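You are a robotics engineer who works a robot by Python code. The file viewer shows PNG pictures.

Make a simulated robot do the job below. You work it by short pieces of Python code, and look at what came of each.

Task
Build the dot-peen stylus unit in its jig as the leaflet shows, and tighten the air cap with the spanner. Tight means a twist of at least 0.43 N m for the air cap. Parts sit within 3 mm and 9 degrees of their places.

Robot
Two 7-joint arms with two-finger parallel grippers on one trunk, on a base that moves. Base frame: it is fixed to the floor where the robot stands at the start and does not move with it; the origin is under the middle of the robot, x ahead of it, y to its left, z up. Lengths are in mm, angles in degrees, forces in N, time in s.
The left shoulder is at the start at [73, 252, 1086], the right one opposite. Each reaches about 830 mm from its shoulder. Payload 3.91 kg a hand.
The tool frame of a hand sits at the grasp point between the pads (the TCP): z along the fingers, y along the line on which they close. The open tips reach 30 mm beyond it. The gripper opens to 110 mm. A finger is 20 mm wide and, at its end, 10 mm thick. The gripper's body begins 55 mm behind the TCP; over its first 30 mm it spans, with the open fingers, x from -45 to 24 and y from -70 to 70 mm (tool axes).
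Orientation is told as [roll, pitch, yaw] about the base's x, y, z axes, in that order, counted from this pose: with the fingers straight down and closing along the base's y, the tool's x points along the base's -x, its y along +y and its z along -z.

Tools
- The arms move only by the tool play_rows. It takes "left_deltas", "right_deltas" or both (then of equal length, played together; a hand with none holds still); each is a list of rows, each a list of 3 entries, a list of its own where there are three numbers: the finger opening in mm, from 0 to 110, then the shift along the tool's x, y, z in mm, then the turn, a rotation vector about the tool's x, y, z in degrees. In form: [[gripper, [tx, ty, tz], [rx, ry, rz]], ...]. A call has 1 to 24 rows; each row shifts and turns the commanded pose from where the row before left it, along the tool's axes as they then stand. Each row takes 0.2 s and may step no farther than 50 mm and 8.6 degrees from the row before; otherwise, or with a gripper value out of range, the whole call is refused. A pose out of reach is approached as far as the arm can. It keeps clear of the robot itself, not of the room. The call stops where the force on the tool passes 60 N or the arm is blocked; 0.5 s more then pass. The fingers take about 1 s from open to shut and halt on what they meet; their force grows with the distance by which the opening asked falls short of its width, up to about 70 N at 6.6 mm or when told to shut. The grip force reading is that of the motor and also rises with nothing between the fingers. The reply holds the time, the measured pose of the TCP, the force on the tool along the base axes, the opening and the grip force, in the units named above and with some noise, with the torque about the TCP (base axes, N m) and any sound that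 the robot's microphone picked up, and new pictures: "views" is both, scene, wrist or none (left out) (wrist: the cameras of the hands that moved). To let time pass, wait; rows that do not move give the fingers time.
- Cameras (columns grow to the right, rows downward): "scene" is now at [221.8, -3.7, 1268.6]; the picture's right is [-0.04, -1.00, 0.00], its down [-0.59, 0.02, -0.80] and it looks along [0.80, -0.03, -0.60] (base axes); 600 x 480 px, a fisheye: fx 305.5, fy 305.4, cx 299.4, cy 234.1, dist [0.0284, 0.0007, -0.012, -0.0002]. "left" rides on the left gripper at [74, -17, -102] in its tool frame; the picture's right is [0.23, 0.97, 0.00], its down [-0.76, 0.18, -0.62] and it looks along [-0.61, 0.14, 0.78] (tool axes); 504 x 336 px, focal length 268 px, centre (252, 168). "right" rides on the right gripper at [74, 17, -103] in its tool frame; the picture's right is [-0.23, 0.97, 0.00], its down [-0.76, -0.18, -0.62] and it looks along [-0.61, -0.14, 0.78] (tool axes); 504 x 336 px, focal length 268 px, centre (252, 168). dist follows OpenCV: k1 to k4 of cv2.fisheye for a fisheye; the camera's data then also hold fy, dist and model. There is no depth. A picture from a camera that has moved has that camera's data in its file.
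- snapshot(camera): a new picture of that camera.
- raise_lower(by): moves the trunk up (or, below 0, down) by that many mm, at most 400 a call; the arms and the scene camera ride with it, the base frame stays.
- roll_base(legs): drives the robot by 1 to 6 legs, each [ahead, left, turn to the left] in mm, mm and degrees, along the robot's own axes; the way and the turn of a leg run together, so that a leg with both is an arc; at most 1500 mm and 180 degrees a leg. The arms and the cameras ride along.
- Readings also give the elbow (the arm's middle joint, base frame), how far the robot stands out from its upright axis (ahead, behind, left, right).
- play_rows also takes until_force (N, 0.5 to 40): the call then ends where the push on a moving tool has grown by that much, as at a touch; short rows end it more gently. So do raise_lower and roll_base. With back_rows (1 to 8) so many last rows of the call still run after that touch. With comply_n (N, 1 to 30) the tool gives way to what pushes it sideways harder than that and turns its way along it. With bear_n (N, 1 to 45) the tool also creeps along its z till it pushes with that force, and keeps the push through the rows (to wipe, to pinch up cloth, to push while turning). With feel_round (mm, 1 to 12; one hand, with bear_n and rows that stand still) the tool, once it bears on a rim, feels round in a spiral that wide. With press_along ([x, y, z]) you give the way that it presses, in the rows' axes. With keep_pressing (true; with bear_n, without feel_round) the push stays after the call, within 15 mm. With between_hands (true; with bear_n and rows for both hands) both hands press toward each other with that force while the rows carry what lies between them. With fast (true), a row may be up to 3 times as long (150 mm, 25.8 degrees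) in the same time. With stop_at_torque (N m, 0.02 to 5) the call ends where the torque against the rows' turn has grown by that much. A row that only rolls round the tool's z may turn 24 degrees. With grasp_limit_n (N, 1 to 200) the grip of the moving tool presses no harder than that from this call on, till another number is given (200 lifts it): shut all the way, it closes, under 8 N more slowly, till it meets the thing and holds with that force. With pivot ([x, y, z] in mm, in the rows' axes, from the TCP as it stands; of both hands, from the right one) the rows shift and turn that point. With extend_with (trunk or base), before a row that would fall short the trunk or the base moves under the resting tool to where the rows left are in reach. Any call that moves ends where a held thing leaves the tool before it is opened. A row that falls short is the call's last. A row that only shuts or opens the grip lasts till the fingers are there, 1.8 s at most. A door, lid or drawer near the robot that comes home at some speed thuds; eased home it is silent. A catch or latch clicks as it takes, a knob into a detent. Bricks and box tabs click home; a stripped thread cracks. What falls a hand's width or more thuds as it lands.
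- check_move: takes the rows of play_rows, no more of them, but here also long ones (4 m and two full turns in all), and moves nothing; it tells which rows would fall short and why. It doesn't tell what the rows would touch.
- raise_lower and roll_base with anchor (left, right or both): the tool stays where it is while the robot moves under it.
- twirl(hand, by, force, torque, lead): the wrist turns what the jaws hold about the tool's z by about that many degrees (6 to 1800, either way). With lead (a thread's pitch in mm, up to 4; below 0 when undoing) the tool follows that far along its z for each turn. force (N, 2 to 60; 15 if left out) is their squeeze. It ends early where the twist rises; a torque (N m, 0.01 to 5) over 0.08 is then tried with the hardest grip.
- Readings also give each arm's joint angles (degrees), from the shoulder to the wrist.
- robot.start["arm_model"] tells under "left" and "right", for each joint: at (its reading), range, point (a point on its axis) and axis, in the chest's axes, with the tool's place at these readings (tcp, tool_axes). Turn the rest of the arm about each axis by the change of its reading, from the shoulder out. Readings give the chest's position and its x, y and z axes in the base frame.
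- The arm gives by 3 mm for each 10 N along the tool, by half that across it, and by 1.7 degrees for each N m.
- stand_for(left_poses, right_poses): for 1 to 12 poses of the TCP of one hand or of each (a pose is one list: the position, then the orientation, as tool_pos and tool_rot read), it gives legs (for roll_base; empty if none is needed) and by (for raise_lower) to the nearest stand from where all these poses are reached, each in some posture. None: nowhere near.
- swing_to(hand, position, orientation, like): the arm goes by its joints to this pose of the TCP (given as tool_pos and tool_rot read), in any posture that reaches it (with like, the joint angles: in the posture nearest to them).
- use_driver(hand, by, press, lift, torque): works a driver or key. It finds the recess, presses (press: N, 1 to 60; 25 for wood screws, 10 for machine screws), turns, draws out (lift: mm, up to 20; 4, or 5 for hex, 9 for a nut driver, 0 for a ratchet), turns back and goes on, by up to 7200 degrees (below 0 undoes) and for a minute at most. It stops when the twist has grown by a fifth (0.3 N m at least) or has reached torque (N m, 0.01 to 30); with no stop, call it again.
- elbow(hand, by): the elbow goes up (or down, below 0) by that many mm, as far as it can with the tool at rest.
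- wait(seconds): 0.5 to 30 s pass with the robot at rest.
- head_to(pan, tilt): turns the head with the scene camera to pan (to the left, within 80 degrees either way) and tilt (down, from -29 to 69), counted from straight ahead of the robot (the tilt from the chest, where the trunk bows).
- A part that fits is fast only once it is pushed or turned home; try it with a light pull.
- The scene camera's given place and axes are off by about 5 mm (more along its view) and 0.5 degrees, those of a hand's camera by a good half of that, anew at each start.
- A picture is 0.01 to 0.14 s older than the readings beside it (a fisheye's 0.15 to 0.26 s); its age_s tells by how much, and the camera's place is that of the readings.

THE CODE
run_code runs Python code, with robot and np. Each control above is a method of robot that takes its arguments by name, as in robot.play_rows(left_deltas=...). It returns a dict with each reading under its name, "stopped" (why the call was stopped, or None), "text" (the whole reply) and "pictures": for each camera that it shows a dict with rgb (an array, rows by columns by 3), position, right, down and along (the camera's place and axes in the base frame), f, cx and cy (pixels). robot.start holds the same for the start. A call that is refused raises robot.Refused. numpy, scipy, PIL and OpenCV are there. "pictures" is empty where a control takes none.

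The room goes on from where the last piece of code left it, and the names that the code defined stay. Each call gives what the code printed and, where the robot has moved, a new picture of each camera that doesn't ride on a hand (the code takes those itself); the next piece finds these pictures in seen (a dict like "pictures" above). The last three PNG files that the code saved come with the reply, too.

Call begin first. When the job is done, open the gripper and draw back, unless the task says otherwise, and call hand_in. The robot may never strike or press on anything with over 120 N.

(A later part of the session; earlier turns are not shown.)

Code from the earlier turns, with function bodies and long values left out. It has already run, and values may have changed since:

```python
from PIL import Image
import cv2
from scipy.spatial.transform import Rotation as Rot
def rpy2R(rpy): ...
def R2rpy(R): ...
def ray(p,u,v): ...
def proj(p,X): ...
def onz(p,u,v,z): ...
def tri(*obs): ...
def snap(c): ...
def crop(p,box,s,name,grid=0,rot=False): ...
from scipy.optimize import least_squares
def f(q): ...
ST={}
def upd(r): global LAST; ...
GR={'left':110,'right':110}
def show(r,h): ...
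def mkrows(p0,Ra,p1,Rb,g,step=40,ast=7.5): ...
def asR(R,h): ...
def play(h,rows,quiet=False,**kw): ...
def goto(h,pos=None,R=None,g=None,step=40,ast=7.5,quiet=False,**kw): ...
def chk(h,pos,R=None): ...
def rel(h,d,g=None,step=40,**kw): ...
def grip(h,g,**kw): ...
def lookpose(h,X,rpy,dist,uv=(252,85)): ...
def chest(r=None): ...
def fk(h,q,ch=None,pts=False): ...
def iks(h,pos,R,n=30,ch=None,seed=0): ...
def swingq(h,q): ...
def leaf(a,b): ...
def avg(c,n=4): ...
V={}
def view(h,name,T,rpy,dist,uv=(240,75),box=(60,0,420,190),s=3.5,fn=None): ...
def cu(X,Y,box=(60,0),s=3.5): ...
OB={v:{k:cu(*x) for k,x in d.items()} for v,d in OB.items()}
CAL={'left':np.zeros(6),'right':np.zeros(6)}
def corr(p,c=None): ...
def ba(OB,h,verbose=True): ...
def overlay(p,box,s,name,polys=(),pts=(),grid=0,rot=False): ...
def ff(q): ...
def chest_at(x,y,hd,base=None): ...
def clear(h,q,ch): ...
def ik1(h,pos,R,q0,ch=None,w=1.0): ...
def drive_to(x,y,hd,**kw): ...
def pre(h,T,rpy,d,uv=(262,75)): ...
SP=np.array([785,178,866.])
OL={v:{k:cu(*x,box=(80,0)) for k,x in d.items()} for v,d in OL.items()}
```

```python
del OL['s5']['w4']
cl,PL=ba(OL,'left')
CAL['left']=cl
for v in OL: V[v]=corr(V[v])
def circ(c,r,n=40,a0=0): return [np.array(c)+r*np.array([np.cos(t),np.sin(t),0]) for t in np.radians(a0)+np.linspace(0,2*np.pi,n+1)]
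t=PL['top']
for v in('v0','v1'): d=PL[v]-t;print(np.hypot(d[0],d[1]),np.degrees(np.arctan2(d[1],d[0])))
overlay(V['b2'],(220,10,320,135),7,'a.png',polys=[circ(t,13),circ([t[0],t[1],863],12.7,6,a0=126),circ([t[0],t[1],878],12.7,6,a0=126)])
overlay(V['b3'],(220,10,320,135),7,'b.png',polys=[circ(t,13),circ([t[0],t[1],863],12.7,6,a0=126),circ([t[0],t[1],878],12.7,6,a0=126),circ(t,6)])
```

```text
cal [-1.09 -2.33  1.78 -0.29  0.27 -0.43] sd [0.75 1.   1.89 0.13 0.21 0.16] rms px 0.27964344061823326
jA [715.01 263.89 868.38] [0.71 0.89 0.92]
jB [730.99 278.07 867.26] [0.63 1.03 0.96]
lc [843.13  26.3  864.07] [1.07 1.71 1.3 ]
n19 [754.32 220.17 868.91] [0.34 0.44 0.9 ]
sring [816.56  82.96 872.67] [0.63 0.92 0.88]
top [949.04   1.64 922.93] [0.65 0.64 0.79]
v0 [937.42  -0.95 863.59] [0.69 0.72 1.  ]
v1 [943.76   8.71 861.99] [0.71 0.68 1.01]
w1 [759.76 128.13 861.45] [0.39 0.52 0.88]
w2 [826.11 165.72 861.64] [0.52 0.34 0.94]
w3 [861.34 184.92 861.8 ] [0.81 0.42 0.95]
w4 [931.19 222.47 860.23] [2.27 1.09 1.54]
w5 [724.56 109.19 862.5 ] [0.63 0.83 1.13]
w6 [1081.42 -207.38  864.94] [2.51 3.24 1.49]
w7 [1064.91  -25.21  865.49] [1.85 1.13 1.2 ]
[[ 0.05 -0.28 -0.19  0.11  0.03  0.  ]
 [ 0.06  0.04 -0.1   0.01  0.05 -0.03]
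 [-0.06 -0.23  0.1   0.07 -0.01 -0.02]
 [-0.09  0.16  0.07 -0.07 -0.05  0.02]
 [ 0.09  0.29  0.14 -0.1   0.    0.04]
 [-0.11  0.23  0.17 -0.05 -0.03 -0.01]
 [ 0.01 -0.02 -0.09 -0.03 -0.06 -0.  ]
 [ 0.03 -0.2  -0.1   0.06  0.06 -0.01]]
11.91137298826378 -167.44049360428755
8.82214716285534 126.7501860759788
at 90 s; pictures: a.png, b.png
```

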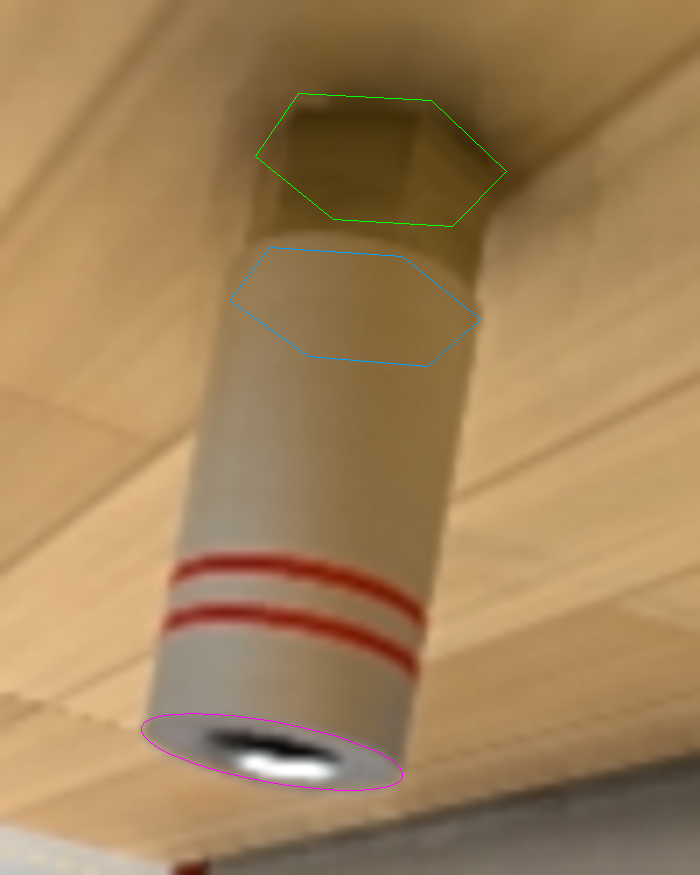

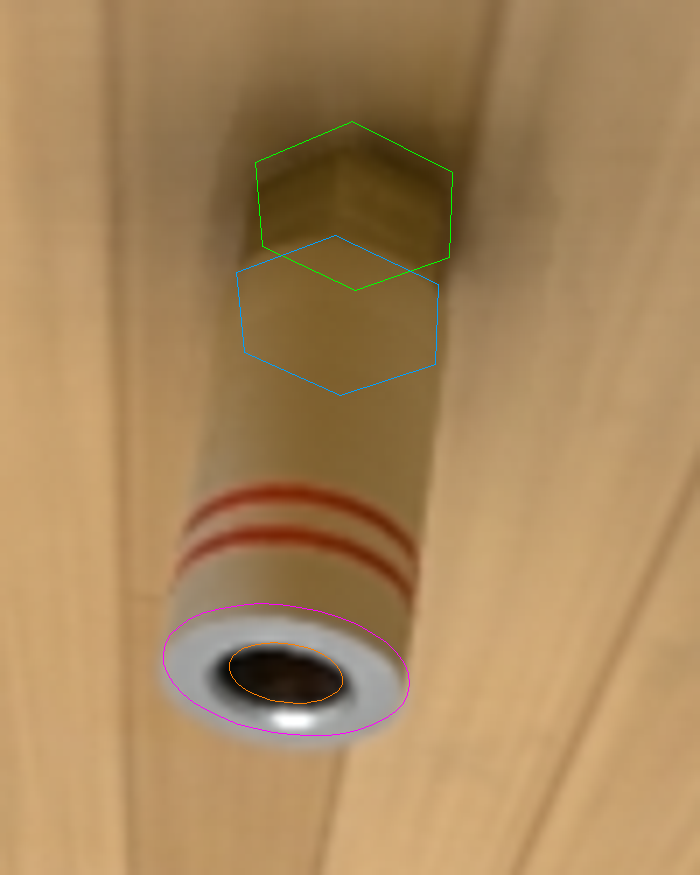

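```python
r=goto('left',[800,170,1030],[0,-35,-50])
Rg=rpy2R([0,-35,-48]);Xb=np.array([949.3,1.2,908.])
G=Xb-12*Rg[:,2]
q,er=ik1('left',G,Rg,np.array(LAST['left_joint angles']));print(q,er,clear('left',q,chest()))
r=goto('left',G-110*Rg[:,2],Rg,g=70)
r=goto('left',G-50*Rg[:,2],Rg,g=60)
def look(h,name=None,n=4):
    r=upd(robot.wait(seconds=.5))
    p=avg(h,n);p['tp']=np.array(r[h+'_tool_pos']);p['tR']=rpy2R(r[h+'_tool_rot']);p['h']=h;p=corr(p)
    if name:V[name]=p
    return p
p=look('left','b4')
overlay(p,(180,0,340,180),5,'a.png',polys=[circ(t,13),circ([t[0],t[1],862],12.7,6,a0=129),circ([t[0],t[1],878],13)],grid=20)
```

```text
left pos [799.6, 169.1, 1030.0] rot [0.1, -35.2, -50.2] F [0.6, 0.4, 0.0] M [-0.03, 0.0, -0.04] op 110.2 gf 0.0 t 92.0  
[ 89.11  37.51 -66.59  72.9   85.51 -60.66 -28.23] 0.0022469590593057163 59.91165819366739
left pos [903.2, 54.9, 1007.4] rot [-0.1, -34.8, -48.1] F [0.2, 0.3, 0.7] M [-0.01, 0.01, -0.03] op 70.1 gf 0.1 t 93.3  
left pos [924.8, 27.8, 959.0] rot [0.3, -35.1, -48.0] F [-0.3, 0.7, 0.3] M [0.01, 0.01, 0.0] op 59.9 gf 0.0 t 94.2
at 95 s; pictures: scene, a.png
```

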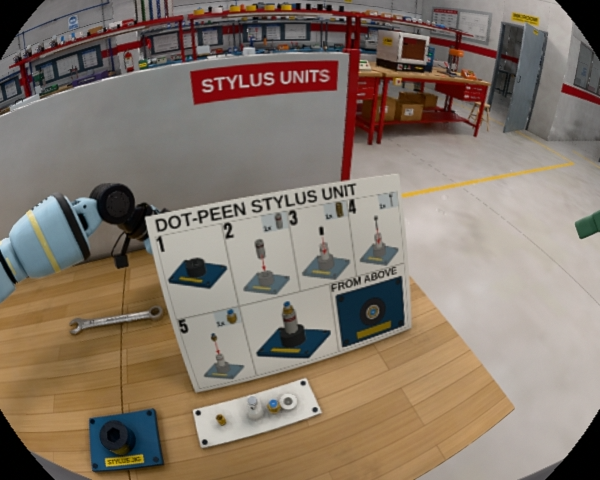

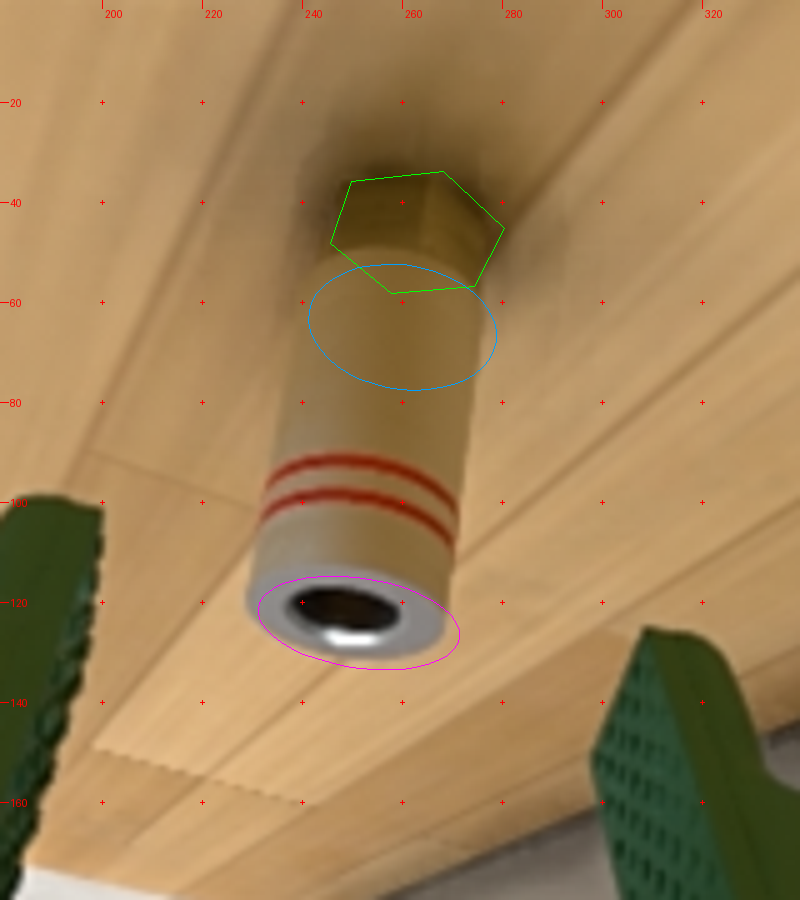

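```python
ref=None
for i in range(8):
    r=upd(robot.wait(seconds=.5));p=snap('left')
    g=cv2.cvtColor(p['rgb'],cv2.COLOR_RGB2GRAY)[20:140,220:290].astype(np.float32)
    if ref is None: ref=g
    W=np.eye(2,3,dtype=np.float32);cc,W=cv2.findTransformECC(ref,g,W,cv2.MOTION_TRANSLATION)
    p['h']='left'
    print(r['left_tool_pos'],r['left_tool_rot'],r['robot x, y, heading'],r['chest position'],p['position'],W[:,2],proj(corr(p),t))
```

```text
[924.6, 27.8, 959.4] [0.4, -35.1, -48.0] [318.9, -285.1, 7.6] [357.9, -281.0, 1181.1] [ 829.9  104.7 1001.1] [-0.  0.] [251.26 124.44]
[924.6, 27.8, 959.4] [0.4, -35.1, -48.0] [318.9, -285.1, 7.6] [357.9, -281.0, 1181.1] [ 829.9  104.7 1001.1] [-0.12  0.02] [251.24 124.43]
[924.6, 27.8, 959.3] [0.4, -35.1, -48.0] [318.9, -285.1, 7.6] [357.9, -281.0, 1181.1] [ 829.9  104.7 1001. ] [-0.07  0.09] [251.24 124.59]
[924.6, 27.7, 959.3] [0.4, -35.1, -48.0] [318.9, -285.1, 7.6] [357.9, -281.0, 1181.1] [ 829.9  104.7 1001. ] [-0.06  0.05] [251.26 124.61]
[924.6, 27.7, 959.4] [0.4, -35.1, -48.0] [318.9, -285.1, 7.6] [357.9, -281.0, 1181.1] [ 829.9  104.7 1001.1] [-0.03  0.02] [251.28 124.47]
[924.6, 27.7, 959.3] [0.4, -35.1, -48.0] [318.9, -285.1, 7.6] [357.9, -281.0, 1181.1] [ 829.9  104.7 1001. ] [-0.03  0.02] [251.25 124.61]
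[924.6, 27.7, 959.3] [0.4, -35.1, -48.0] [318.9, -285.1, 7.6] [357.9, -281.0, 1181.1] [ 829.9  104.7 1001. ] [-0.15  0.03] [251.25 124.61]
[924.6, 27.7, 959.3] [0.4, -35.1, -48.0] [318.9, -285.1, 7.6] [357.9, -281.0, 1181.1] [ 829.9  104.7 1001. ] [-0.04  0.03] [251.25 124.61]
at 99 s; pictures: scene
```

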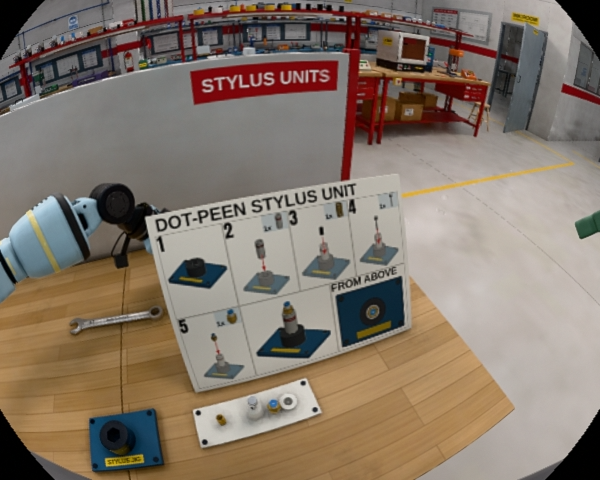

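```python
def tool2w(p,x): return p['tp']+p['tR']@np.array(x,float)
def pads(p,op): return [[tool2w(p,[x,s*op/2,z]) for x,z in[(10,-20),(10,30),(-10,30),(-10,-20)]] for s in(-1,1)]
p=V['b4'];overlay(p,(140,80,360,220),5,'a.png',polys=pads(p,60),grid=20)
p=V['s2'];overlay(p,(80,70,420,220),3.5,'b.png',polys=pads(p,110.2),grid=20)
p=V['j2'];overlay(p,(80,60,420,220),3.5,'c.png',polys=pads(p,110),grid=20)
for v in('b1','b2','b3'): print(proj(V[v],t)-OL[v]['top'])
```

```text
[-0.53  0.55]
[-0.33  0.32]
[ 0.55 -0.88]
at 99 s; pictures: a.png, b.png, c.png
```

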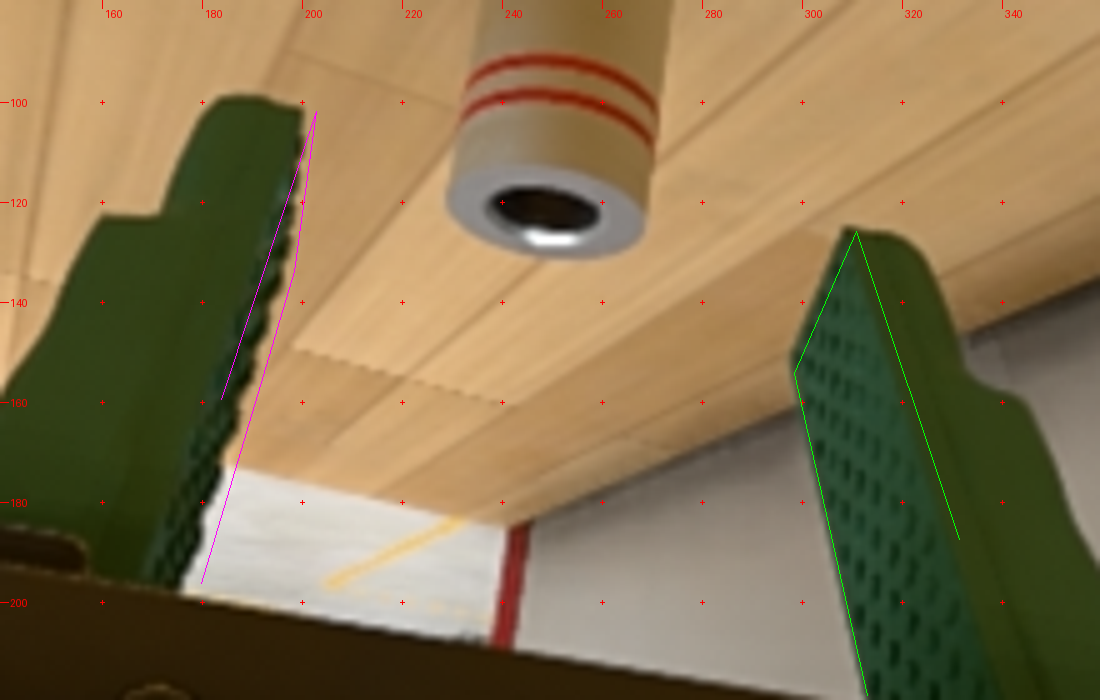

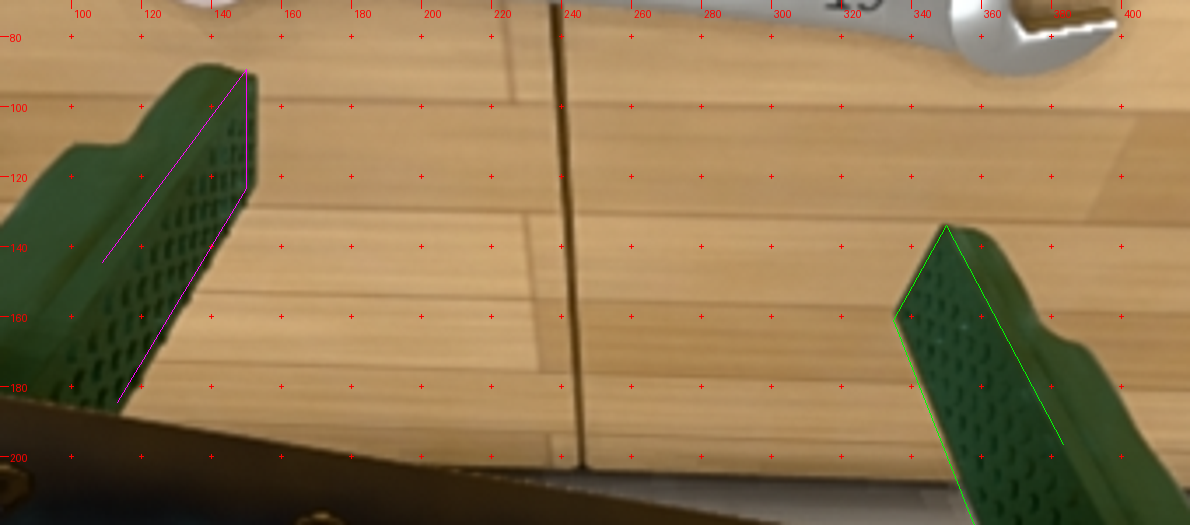

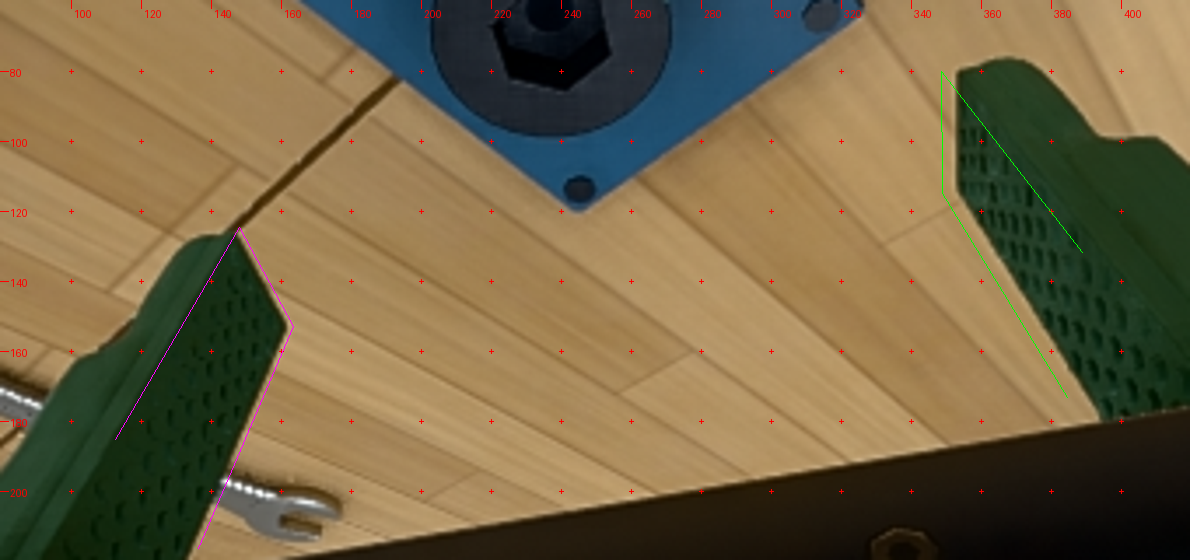

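```python
for k,p in V.items():
    if 'tp' in p:
        print(k,p['tR'].T@(p['position']-p['tp']),(p['tR'].T@p['along']).round(4)*100,(p['tR'].T@p['right']).round(4)*100,proj(p,tool2w(p,[10,-55,30])),proj(p,tool2w(p,[10,55,30])))
```

```text
t2 [  69.42   17.93 -102.09] [-61.56 -13.55  77.64] [-22.71  97.38  -1.02] [146.11 122.88] [348.42  77.72]
t3 [  70.95   17.24 -102.51] [-61.4  -13.83  77.71] [-22.86  97.35  -0.74] [149.78 124.89] [350.58  80.3 ]
t4 [  70.27   16.52 -101.94] [-61.59 -13.77  77.57] [-23.15  97.28  -1.1 ] [149.54 123.94] [351.72  78.02]
j1 [  69.46   18.69 -103.91] [-61.27 -13.7   77.83] [-22.95  97.33  -0.94] [146.53 122.63] [346.27  77.55]
j2 [  70.5    17.79 -102.67] [-61.36 -13.59  77.78] [-22.78  97.37  -0.97] [147.85 124.63] [348.55  79.93]
j3 [  67.96   17.56 -101.14] [-61.52 -13.49  77.67] [-22.68  97.39  -1.05] [144.86 121.48] [349.59  75.62]
b1 [ 74.87 -18.12 -98.54] [-60.93  14.68  77.92] [23.53 97.19  0.09] [150.22  91.72] [351.63 135.94]
b2 [  73.57  -18.45 -100.29] [-60.98  14.86  77.85] [23.62 97.17 -0.04] [151.4   87.69] [351.85 132.2 ]
b3 [  73.55  -18.88 -100.53] [-60.9   14.89  77.9 ] [23.76 97.14  0.01] [152.42  87.74] [352.34 132.48]
s1 [ 72.4  -16.42 -99.59] [-60.98  14.51  77.92] [23.43 97.22  0.24] [147.91  85.51] [350.88 130.63]
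s2 [  74.76  -17.7  -100.56] [-60.91  14.83  77.91] [23.79 97.13  0.11] [150.26  89.39] [349.63 133.92]
s3 [ 74.16 -17.62 -99.41] [-61.08  14.75  77.79] [23.68 97.16  0.16] [149.66  88.68] [350.9  133.49]
s4 [ 73.37 -17.91 -98.79] [-60.98  14.63  77.9 ] [23.66 97.16  0.27] [150.27  88.29] [352.63 133.49]
s5 [  75.09  -17.61 -100.36] [-61.1   14.56  77.81] [23.44 97.21  0.21] [150.67  89.97] [350.18 133.88]
b4 [  75.13  -19.35 -100.74] [-60.87  14.79  77.95] [23.77 97.13  0.12] [153.79  90.88] [351.97 135.05]
at 99 s; pictures: none, as the robot has not moved
```

```python
def uncorr(p):
    c=CAL[p['h']];M2=np.array([p['right'],p['down'],p['along']]).T;M=M2@Rot.from_rotvec(c[3:6],degrees=True).as_matrix().T
    q=dict(p);q.update(position=p['position']-M@c[:3],right=M[:,0],down=M[:,1],along=M[:,2],cor=False);return q
VR={k:uncorr(p) for k,p in V.items() if k!='self'}
MT={}
for h in('left','right'):
    ps=[p for p in VR.values() if p['h']==h and 'tp' in p]
    MT[h]=(np.mean([p['tR'].T@(p['position']-p['tp']) for p in ps],0),Rot.from_matrix([p['tR'].T@np.array([p['right'],p['down'],p['along']]).T for p in ps]).mean().as_matrix())
    print(MT[h])
def blend(p,w):
    if 'tp' not in p: return p
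    q=dict(p);m,Mr=MT[p['h']]
    q['position']=(1-w)*p['position']+w*(p['tp']+p['tR']@m)
    M=(1-w)*np.array([p['right'],p['down'],p['along']]).T+w*p['tR']@Mr
    q.update(right=M[:,0],down=M[:,1],along=M[:,2]);return q
Vkeep=dict(V)
OL['b4']=dict(top=(248.2,121.7),w6=(197.7,148.8),v1=(265,34),v0=(248,36.5))
for w in(0,.5,1):
    for k in VR: V[k]=blend(VR[k],w)
    print(w);ba(OL,'left',False);ba({k:v for k,v in OB.items() if k!='t1'},'right',False)
V.update(Vkeep)
```

```text
(array([  73.65,  -16.78, -102.71]), array([[ 0.23, -0.76, -0.61],
       [ 0.97,  0.18,  0.14],
       [ 0.  , -0.62,  0.78]]))
(array([  73.  ,   17.68, -103.36]), array([[-0.23, -0.76, -0.61],
       [ 0.97, -0.18, -0.14],
       [-0.  , -0.62,  0.78]]))
0
cal [-0.47 -1.58  1.9  -0.13  0.1  -0.42] sd [0.72 0.96 1.75 0.13 0.2  0.16] rms px 0.30605662469376516
cal [ 0.65  2.3   2.68 -0.55  0.4   0.41] sd [0.62 0.92 0.66 0.17 0.15 0.1 ] rms px 0.2242794107974264
0.5
cal [-0.42 -1.09 -0.6  -0.1   0.1  -0.37] sd [0.73 0.97 1.76 0.13 0.2  0.16] rms px 0.2967306189395569
cal [ 0.87  2.02  3.04 -0.55  0.38  0.29] sd [0.63 0.92 0.66 0.17 0.15 0.1 ] rms px 0.21319729690575623
1
cal [-0.37 -0.54 -3.34 -0.08  0.1  -0.32] sd [0.74 0.97 1.77 0.13 0.2  0.16] rms px 0.3009625235121589
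cal [ 1.11  1.74  3.36 -0.56  0.36  0.17] sd [0.63 0.92 0.66 0.17 0.15 0.1 ] rms px 0.21961830100240937
at 99 s; pictures: none, as the robot has not moved
```

```python
def patch(p,box): return cv2.cvtColor(np.clip(p['rgb'],0,255).astype(np.uint8),cv2.COLOR_RGB2GRAY)[box[1]:box[3],box[0]:box[2]].astype(np.float32)
def track(p0,p1,box,s=25):
    a=patch(p0,box);b=patch(p1,(box[0]-s,max(0,box[1]-s),box[2]+s,box[3]+s))
    m=cv2.matchTemplate(b,a,cv2.TM_CCOEFF_NORMED);y,x=np.unravel_index(m.argmax(),m.shape)
    dx=(m[y,x-1]-m[y,x+1])/(2*(m[y,x-1]-2*m[y,x]+m[y,x+1]));dy=(m[y-1,x]-m[y+1,x])/(2*(m[y-1,x]-2*m[y,x]+m[y+1,x]))
    return np.array([x+dx-s,y+dy-min(s,box[1])])
p0=look('left');box=(226,88,274,134)
cum=np.zeros(3)
def tcam(h,tp,tR,base):
    m,Mr=MT[h];M=tR@Mr;q=dict(base);q.update(position=tp+tR@m,right=M[:,0],down=M[:,1],along=M[:,2],cor=False,h=h);return corr(q)
for d in ([0,2,0],[0,2,0],[0,-4,0],[0,-3,0],[3,3,0],[-3,0,0],[0,0,-20],[0,0,20]):
    r=play('left',[[60,d,[0,0,0]]],quiet=True);cum+=d
    p=look('left')
    pc=tcam('left',p0['tp']+p0['tR']@cum,p0['tR'],p0);pr=tcam('left',p['tp'],p['tR'],p0);pb=tcam('left',p0['tp'],p0['tR'],p0)
    print(cum,'read',p0['tR'].T@(p['tp']-p0['tp']),'cam',p0['tR'].T@(p['position']-p0['position']),'px',track(p0,p,box),'pred cmd',proj(pc,t)-proj(pb,t),'read',proj(pr,t)-proj(pb,t),'cam',proj(p,t)-proj(p0,t))
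```

```text
[0. 2. 0.] read [0.31 0.51 1.01] cam [-1.52  2.34  0.35] px [-1.15 -0.64] pred cmd [-3.07 -0.66] read [-0.9   1.04] cam [-2.7  -2.91]
[0. 4. 0.] read [-0.92  4.22  0.19] cam [-2.22  4.8   1.35] px [-3.87 -1.43] pred cmd [-6.16 -1.33] read [-6.06 -2.49] cam [-6.24 -3.54]
[0. 0. 0.] read [-3.49 -0.31  1.35] cam [-2.37  1.44 -0.16] px [ 1.2  -1.69] pred cmd [0. 0.] read [ 1.77 -3.63] cam [-1.  -3.9]
[ 0. -3.  0.] read [-2.15 -2.95  0.02] cam [-1.92 -2.96  0.35] px [ 5.96 -0.67] pred cmd [4.59 0.99] read [ 5.34 -1.93] cam [ 5.51 -1.1 ]
[3. 0. 0.] read [1.62 0.01 0.21] cam [-0.33  1.88  1.1 ] px [0.54 1.69] pred cmd [-1.08  4.02] read [-0.6   2.34] cam [-2.69 -0.19]
[0. 0. 0.] read [-2.41  0.3  -0.87] cam [-2.72  1.25  0.21] px [ 0.53 -1.96] pred cmd [0. 0.] read [ 0.44 -4.07] cam [-0.59 -4.16]
[  0.   0. -20.] read [ -2.11  -0.72 -19.55] cam [ -2.67   2.56 -19.63] px [ -0.28 -15.67] pred cmd [  0.23 -14.36] read [  1.95 -16.57] cam [ -1.77 -19.  ]
[0. 0. 0.] read [-3.19 -0.2   0.77] cam [-2.    0.76  1.65] px [ 1.82 -1.17] pred cmd [0. 0.] read [ 1.48 -3.7 ] cam [-0.62 -1.69]
at 108 s; pictures: scene
```

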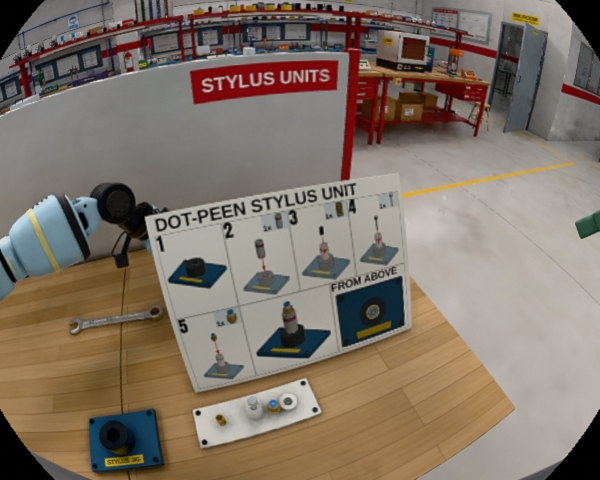

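```python
def tile(items,name,s=8,w=44):
    from PIL import ImageDraw
    out=Image.new('RGB',(len(items[:4])*w*s if len(items)<4 else 4*w*s,((len(items)+3)//4)*w*s))
    for i,(p,x,y) in enumerate(items):
        crop(p,(x,y,x+w,y+w),s,'/tmp/_t.png',grid=10);out.paste(Image.open('/tmp/_t.png'),((i%4)*w*s,(i//4)*w*s))
    out.save(name)
r=grip('right',40);pr40=look('right')
tile([(V['s2'],130,85),(V['s2'],320,125),(V['b4'],178,95),(V['b4'],285,118),(V['j2'],130,118),(V['j2'],335,75),(pr40,200,105),(pr40,265,90)],'a.png')
print(LAST['right_opening'])
```

```text
right pos [760.3, -608.6, 1230.7] rot [0.4, -34.7, 27.3] F [0.3, 0.1, 0.2] M [-0.01, 0.02, -0.02] op 39.5 gf 0.1 t 108.7  
39.5
at 109 s; pictures: scene, _t.png, a.png
```

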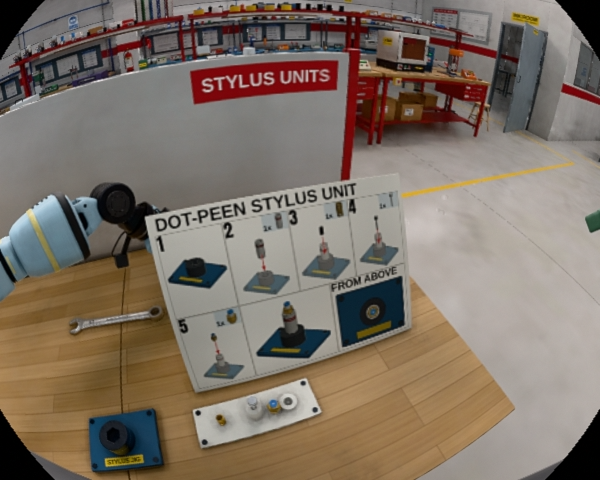

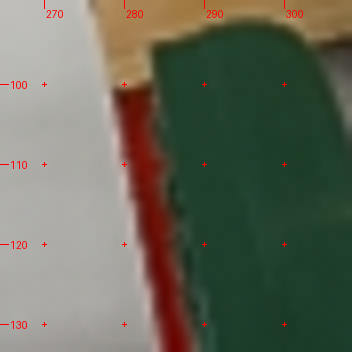

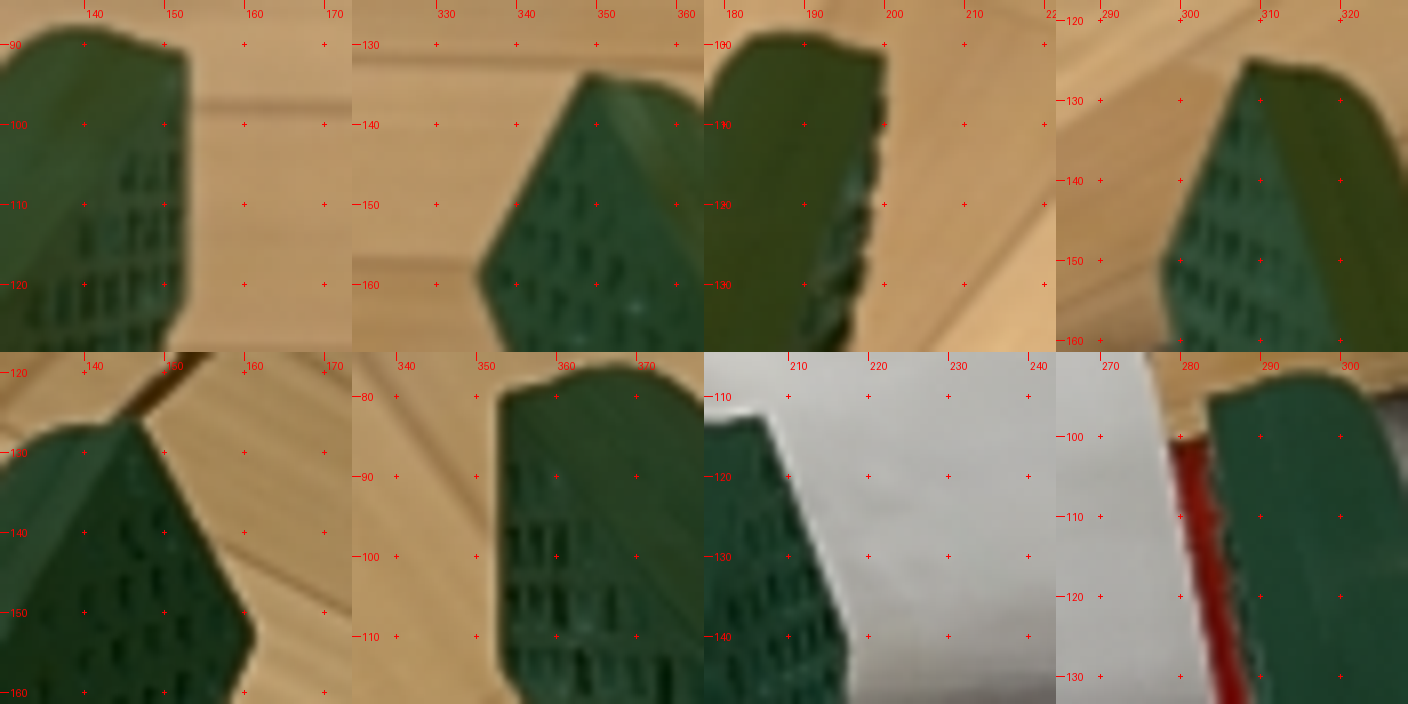

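```python
MT['left']=(np.array([73.9,-16.9,-102.5]),MT['left'][1]);MT['right']=(np.array([73.6,17.2,-102.8]),MT['right'][1])
def fuse(p):
    m,Mr=MT[p['h']];M=np.array([p['right'],p['down'],p['along']]).T
    Rc=Rot.from_matrix(M@Mr.T)
    if 'tp' in p: Rf=Rot.concatenate([Rc,Rot.from_matrix(p['tR'])]).mean().as_matrix();return (p['tp']+p['position']-Rf@m)/2,Rf
    Rf=Rc.as_matrix();return p['position']-Rf@m,Rf
def camof(h,tp,tR,c=None,rgb=None):
    c=CAL[h] if c is None else c;m,Mr=MT[h]
    M=tR@Mr@Rot.from_rotvec(c[3:6],degrees=True).as_matrix()
    return dict(position=tp+tR@(m+Mr@c[:3]),right=M[:,0],down=M[:,1],along=M[:,2],f=268.,cx=252.,cy=168.,h=h,cor=True,tp=tp,tR=tR,rgb=rgb)
FC={'left':[(110.2,1,-1,153,91),(110.2,-1,-1,152.8,122.3),(110.2,1,1,348.7,133.3),(110.2,-1,1,334.9,159),(59.9,1,-1,200.3,101.3),(59.9,1,1,308.3,124.8),(59.9,-1,1,297.2,150.5)],
'right':[(110,1,-1,146.7,125.7),(110,-1,-1,161.5,152.8),(110,1,1,352.7,80),(110,-1,1,352.7,113.5),(39.5,1,-1,207,112.4),(39.5,-1,-1,217.6,141),(39.5,1,1,283.3,95)]}
FU={k:fuse(p) for k,p in VR.items()}
def ba2(O):
    names=sorted({k for d in O.values() for k in d if sum(k in e for e in O.values())>1});vs=list(O)
    X0=[tri(*[(V[v],*d[k]) for v,d in O.items() if k in d])[0] for k in names];nn=len(names)
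    def f(x):
        cs={'left':x[:6],'right':x[6:12]};g=x[12:15];X=x[15:15+3*nn].reshape(-1,3);E=x[15+3*nn:].reshape(-1,6)
        res=[x[:3]/3,x[3:6]/.4,x[6:9]/3,x[9:12]/.4,g/.5,(E[:,:3]/.5).ravel(),(E[:,3:]/.08).ravel()]
        for h in cs:
            q=camof(h,np.zeros(3),np.eye(3),cs[h])
            for op,sx,sy,u,v in FC[h]: res.append((proj(q,[sx*(10+g[0]),sy*(op/2+g[1]),30+g[2]])-[u,v])/.35)
        for i,v in enumerate(vs):
            h=VR[v]['h'];q=camof(h,FU[v][0]+E[i,:3],FU[v][1]@Rot.from_rotvec(E[i,3:],degrees=True).as_matrix(),cs[h])
            for k,uv in O[v].items():
                if k in names: res.append((proj(q,X[names.index(k)])-uv)/.3)
        return np.concatenate(res)
    s=least_squares(f,np.r_[np.zeros(15),np.ravel(X0),np.zeros(6*len(vs))]);sd=np.sqrt(np.diag(np.linalg.inv(s.jac.T@s.jac)))
    print(s.x[:15],'\n',sd[:15],'chi2/dof',2*s.cost/(len(s.fun)-len(s.x)));o=15+6*len(vs);print('finger res',s.fun[o:o+28]*.35)
    P={k:s.x[15+3*i:18+3*i] for i,k in enumerate(names)};E=s.x[15+3*nn:].reshape(-1,6)
    return s.x[:15],P,{v:(FU[v][0]+E[i,:3],FU[v][1]@Rot.from_rotvec(E[i,3:],degrees=True).as_matrix()) for i,v in enumerate(vs)}
x,PP,VP=ba2({**OB,**OL})
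CAL['left']=x[:6];CAL['right']=x[6:12]
for v in VP: V[v]=camof(VR[v]['h'],*VP[v],rgb=VR[v]['rgb'])
for k in PP: print(k,PP[k])
```

```text
[-0.17 -0.44 -4.49 -0.15 -0.03 -0.21  0.63  1.87  3.36 -0.45  0.43  0.35
 -0.48  0.97  0.  ] 
 [0.44 0.48 0.54 0.14 0.15 0.08 0.41 0.49 0.49 0.16 0.14 0.07 0.06 0.13
 0.44] chi2/dof 1.2844173001050554
finger res [-0.12 -0.02 -0.08 -0.19 -0.06  0.08  0.15 -0.32  0.21 -0.   -0.06 -0.17
  0.    0.58 -0.01 -0.1   0.06 -0.13  0.12 -0.1  -0.02 -0.05 -0.07 -0.15
  0.14  0.14 -0.26  0.37]
A [ 679.22 -267.42  866.47]
B [ 724.97 -242.48  866.01]
C [636.55 -83.16 866.6 ]
D [ 591.09 -107.79  866.86]
FL [555.88  94.23 872.56]
FR [609.47  -3.56 873.08]
NR [538.06 -42.83 873.12]
blue [ 670.59 -203.36  895.63]
h1 [546.4   12.04 902.6 ]
h2 [535.    18.82 902.15]
h3 [535.6   32.68 900.92]
h4 [547.11  39.36 901.42]
h5 [559.18  32.2  902.03]
h6 [558.03  17.94 902.94]
jA [713.25 266.45 867.34]
jB [729.8  280.95 866.13]
lc [844.1   20.68 861.92]
n19 [753.55 221.39 867.48]
pin [ 658.2  -176.68  925.75]
ring [ 684.75 -223.5   875.38]
spr [ 631.44 -127.01  889.8 ]
sring [817.    79.45 870.99]
top [949.17   1.09 922.27]
v0 [937.59  -1.39 860.65]
v1 [943.61   8.99 859.22]
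w1 [758.6  126.45 859.62]
w2 [827.38 164.76 859.7 ]
w3 [863.87 184.31 859.83]
w4 [936.31 222.69 857.9 ]
w5 [722.16 106.91 860.37]
w6 [1083.84 -214.95  862.1 ]
w7 [1068.58  -26.98  862.98]
at 109 s; pictures: none, as the robot has not moved
```

```python
def look(h,name=None,n=4,w=.5):
    r=upd(robot.wait(seconds=w))
    p=avg(h,n);p['tp']=np.array(r[h+'_tool_pos']);p['tR']=rpy2R(r[h+'_tool_rot']);p['h']=h
    tp,tR=fuse(p);q=camof(h,tp,tR,rgb=p['rgb']);FP[h]=(tp,tR)
    if name:V[name]=q
    return q
FP={};CMD={}
def sync(h):
    look(h,n=1);CMD[h]=(FP[h][0].copy(),FP[h][1].copy())
def play(h,rows,quiet=False,**kw):
    for i in range(0,len(rows),24):
        rr=rows[i:i+24]
        r=upd(robot.play_rows(**{h+'_deltas':rr},**kw));GR[h]=rr[-1][0]
        P,R=CMD[h]
        for g,d,w in rr: P=P+R@np.array(d,float);R=R@Rot.from_rotvec(w,degrees=True).as_matrix()
        CMD[h]=(P,R)
        if r['stopped'] or any(k in kw for k in('bear_n','comply_n','pivot')) or np.linalg.norm(P-ST[h]['p'])>5:
            if not r['stopped'] and not kw: print('!! off by',ST[h]['p']-P)
            CMD[h]=(ST[h]['p'].copy(),ST[h]['R'].copy())
        if r['stopped']: break
    if not quiet or r['stopped']: show(r,h)
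    return r
def goto(h,pos=None,R=None,g=None,step=40,ast=7.5,quiet=False,**kw):
    P0,Ra=CMD[h];R=Ra if R is None else asR(R,h);pos=P0 if pos is None else np.array(pos,float)
    return play(h,mkrows(P0,Ra,pos,R,GR[h] if g is None else g,step,ast),quiet=quiet,**kw)
def rel(h,d,g=None,step=40,**kw): return goto(h,CMD[h][0]+np.array(d,float),None,g,step,**kw)
def view(h,name,T,rpy,dist,uv=(250,75),box=(70,0,430,190),s=3.5,fn=None):
    r=goto(h,lookpose(h,T,rpy,dist,uv=uv),rpy);print(r[h+'_joint angles'])
    p=look(h,name)
    if fn: crop(p,box,s,fn,grid=20)
    return p
sync('right');sync('left')
p=look('left','b5');t=PP['top']
overlay(p,(180,0,340,180),5,'a.png',polys=[circ(t,13),circ([t[0],t[1],860],12.7,6,a0=127),circ([t[0],t[1],875],13)],grid=20)
print(CMD['left'][0],R2rpy(CMD['left'][1]))
```

```text
[925.84  25.95 960.03] [  0.32 -35.07 -47.89]
at 111 s; pictures: scene, a.png
```

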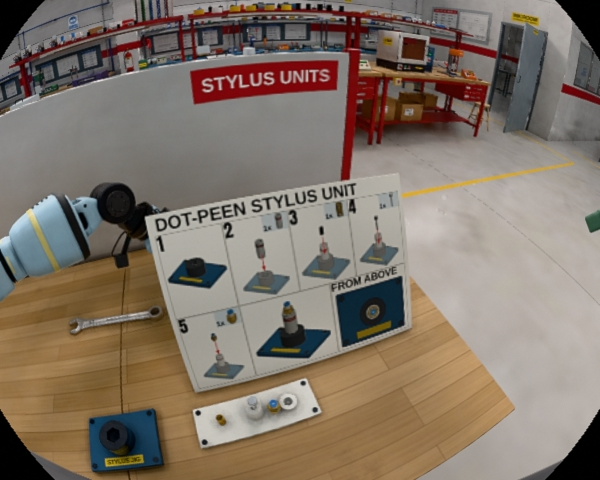

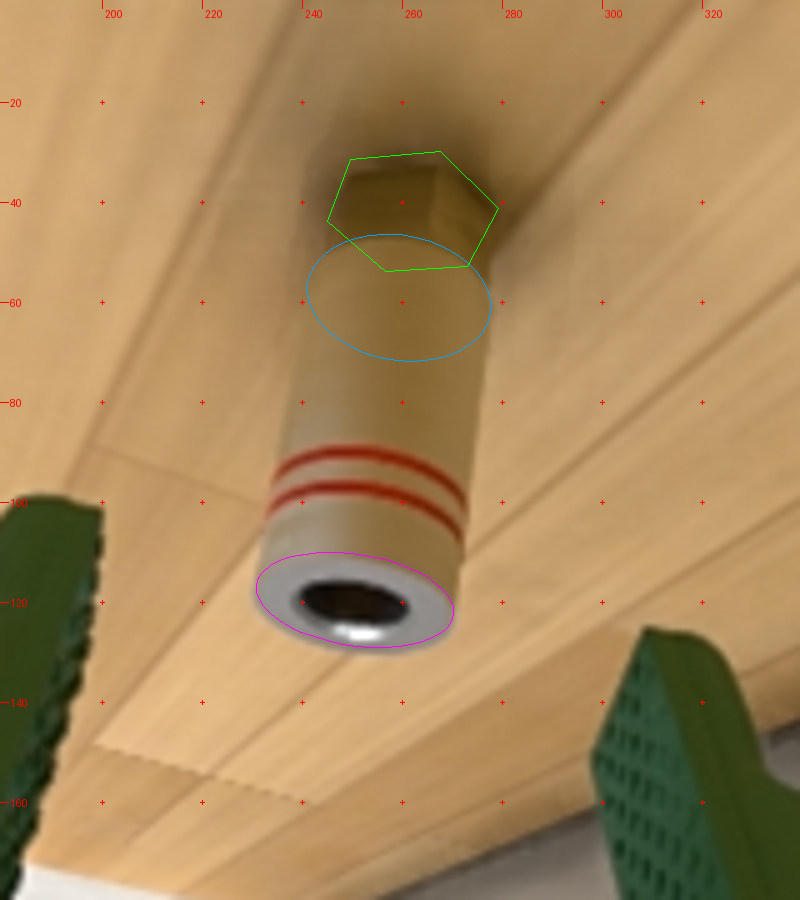

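```python
Xb=np.array([949.4,0.9,907.]);G=Xb-12*Rg[:,2]
r=goto('left',G,Rg,g=44,step=12,until_force=6)
p=look('left','b6')
overlay(p,(180,40,340,220),5,'a.png',polys=[circ(t,13),circ([t[0],t[1],860],12.7,6,a0=127),circ([t[0],t[1],875],13)],grid=20)
print(p['tp'],CMD['left'][0],G)
```

```text
left pos [945.1, 6.8, 916.6] rot [0.3, -35.2, -48.4] F [0.2, -0.5, 0.3] M [0.02, 0.08, -0.03] op 43.9 gf 0.0 t 113.2  
[944.82   6.17 917.75] [944.79   6.02 916.83] [944.79   6.02 916.83]
at 114 s; pictures: scene, a.png
```

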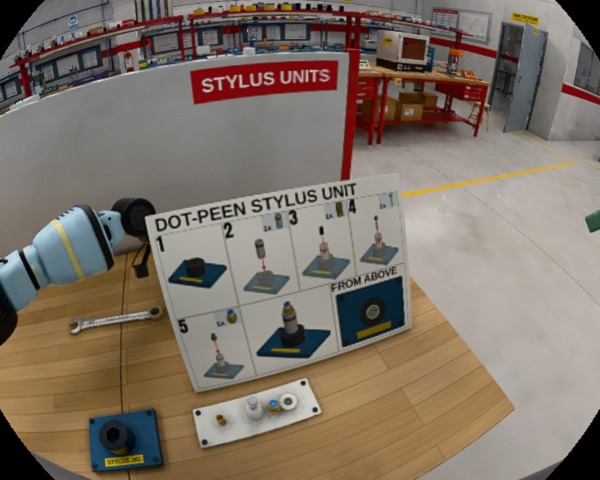

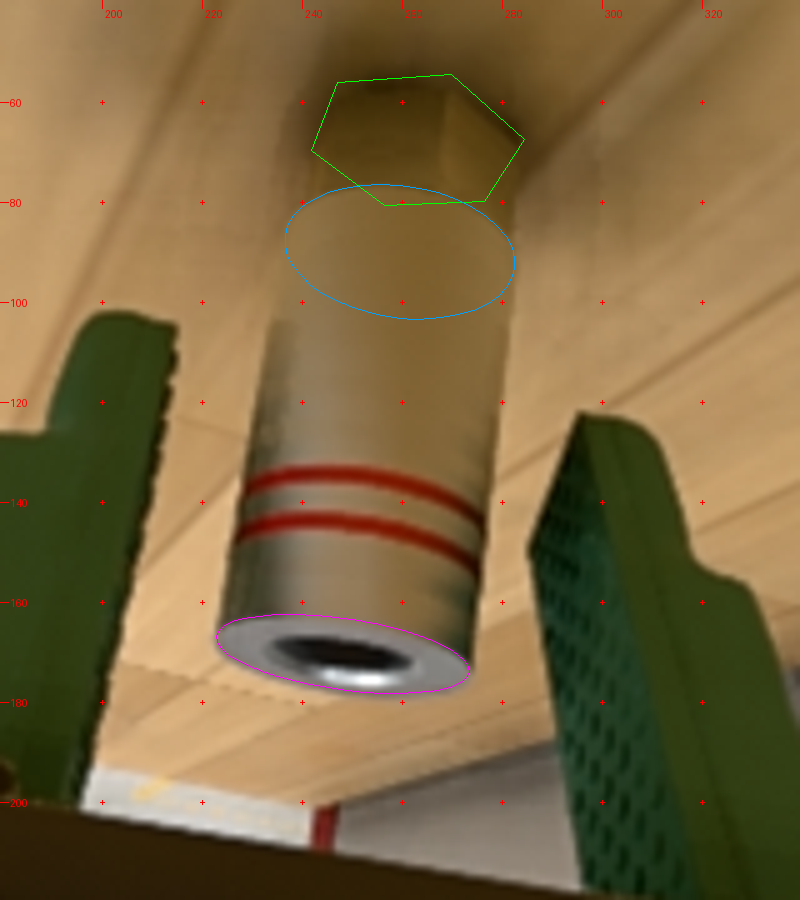

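```python
r=grip('left',0,grasp_limit_n=45)
p=look('left','b7');Tg=(p['tp'].copy(),p['tR'].copy())
overlay(p,(180,40,340,220),5,'a.png',polys=[circ(t,13),circ([t[0],t[1],860],12.7,6,a0=127),circ([t[0],t[1],875],13)],grid=20)
r=rel('left',[0,0,40],step=15)
p=look('left','b8');crop(p,(180,40,340,220),5,'b.png',grid=20)
print(track(V['b7'],p,(226,125,274,180),10))
```

```text
left pos [945.1, 6.7, 916.7] rot [-0.2, -35.1, -48.2] F [-0.1, 1.1, 0.4] M [0.0, 0.0, -0.01] op 26.4 gf 41.9 t 115.0  
left pos [944.4, 5.5, 957.2] rot [-0.3, -35.1, -48.0] F [0.2, 0.1, -0.8] M [0.03, 0.0, 0.01] op 26.4 gf 41.6 t 116.5  
[-0.4   0.02]
at 117 s; pictures: scene, a.png, b.png
```

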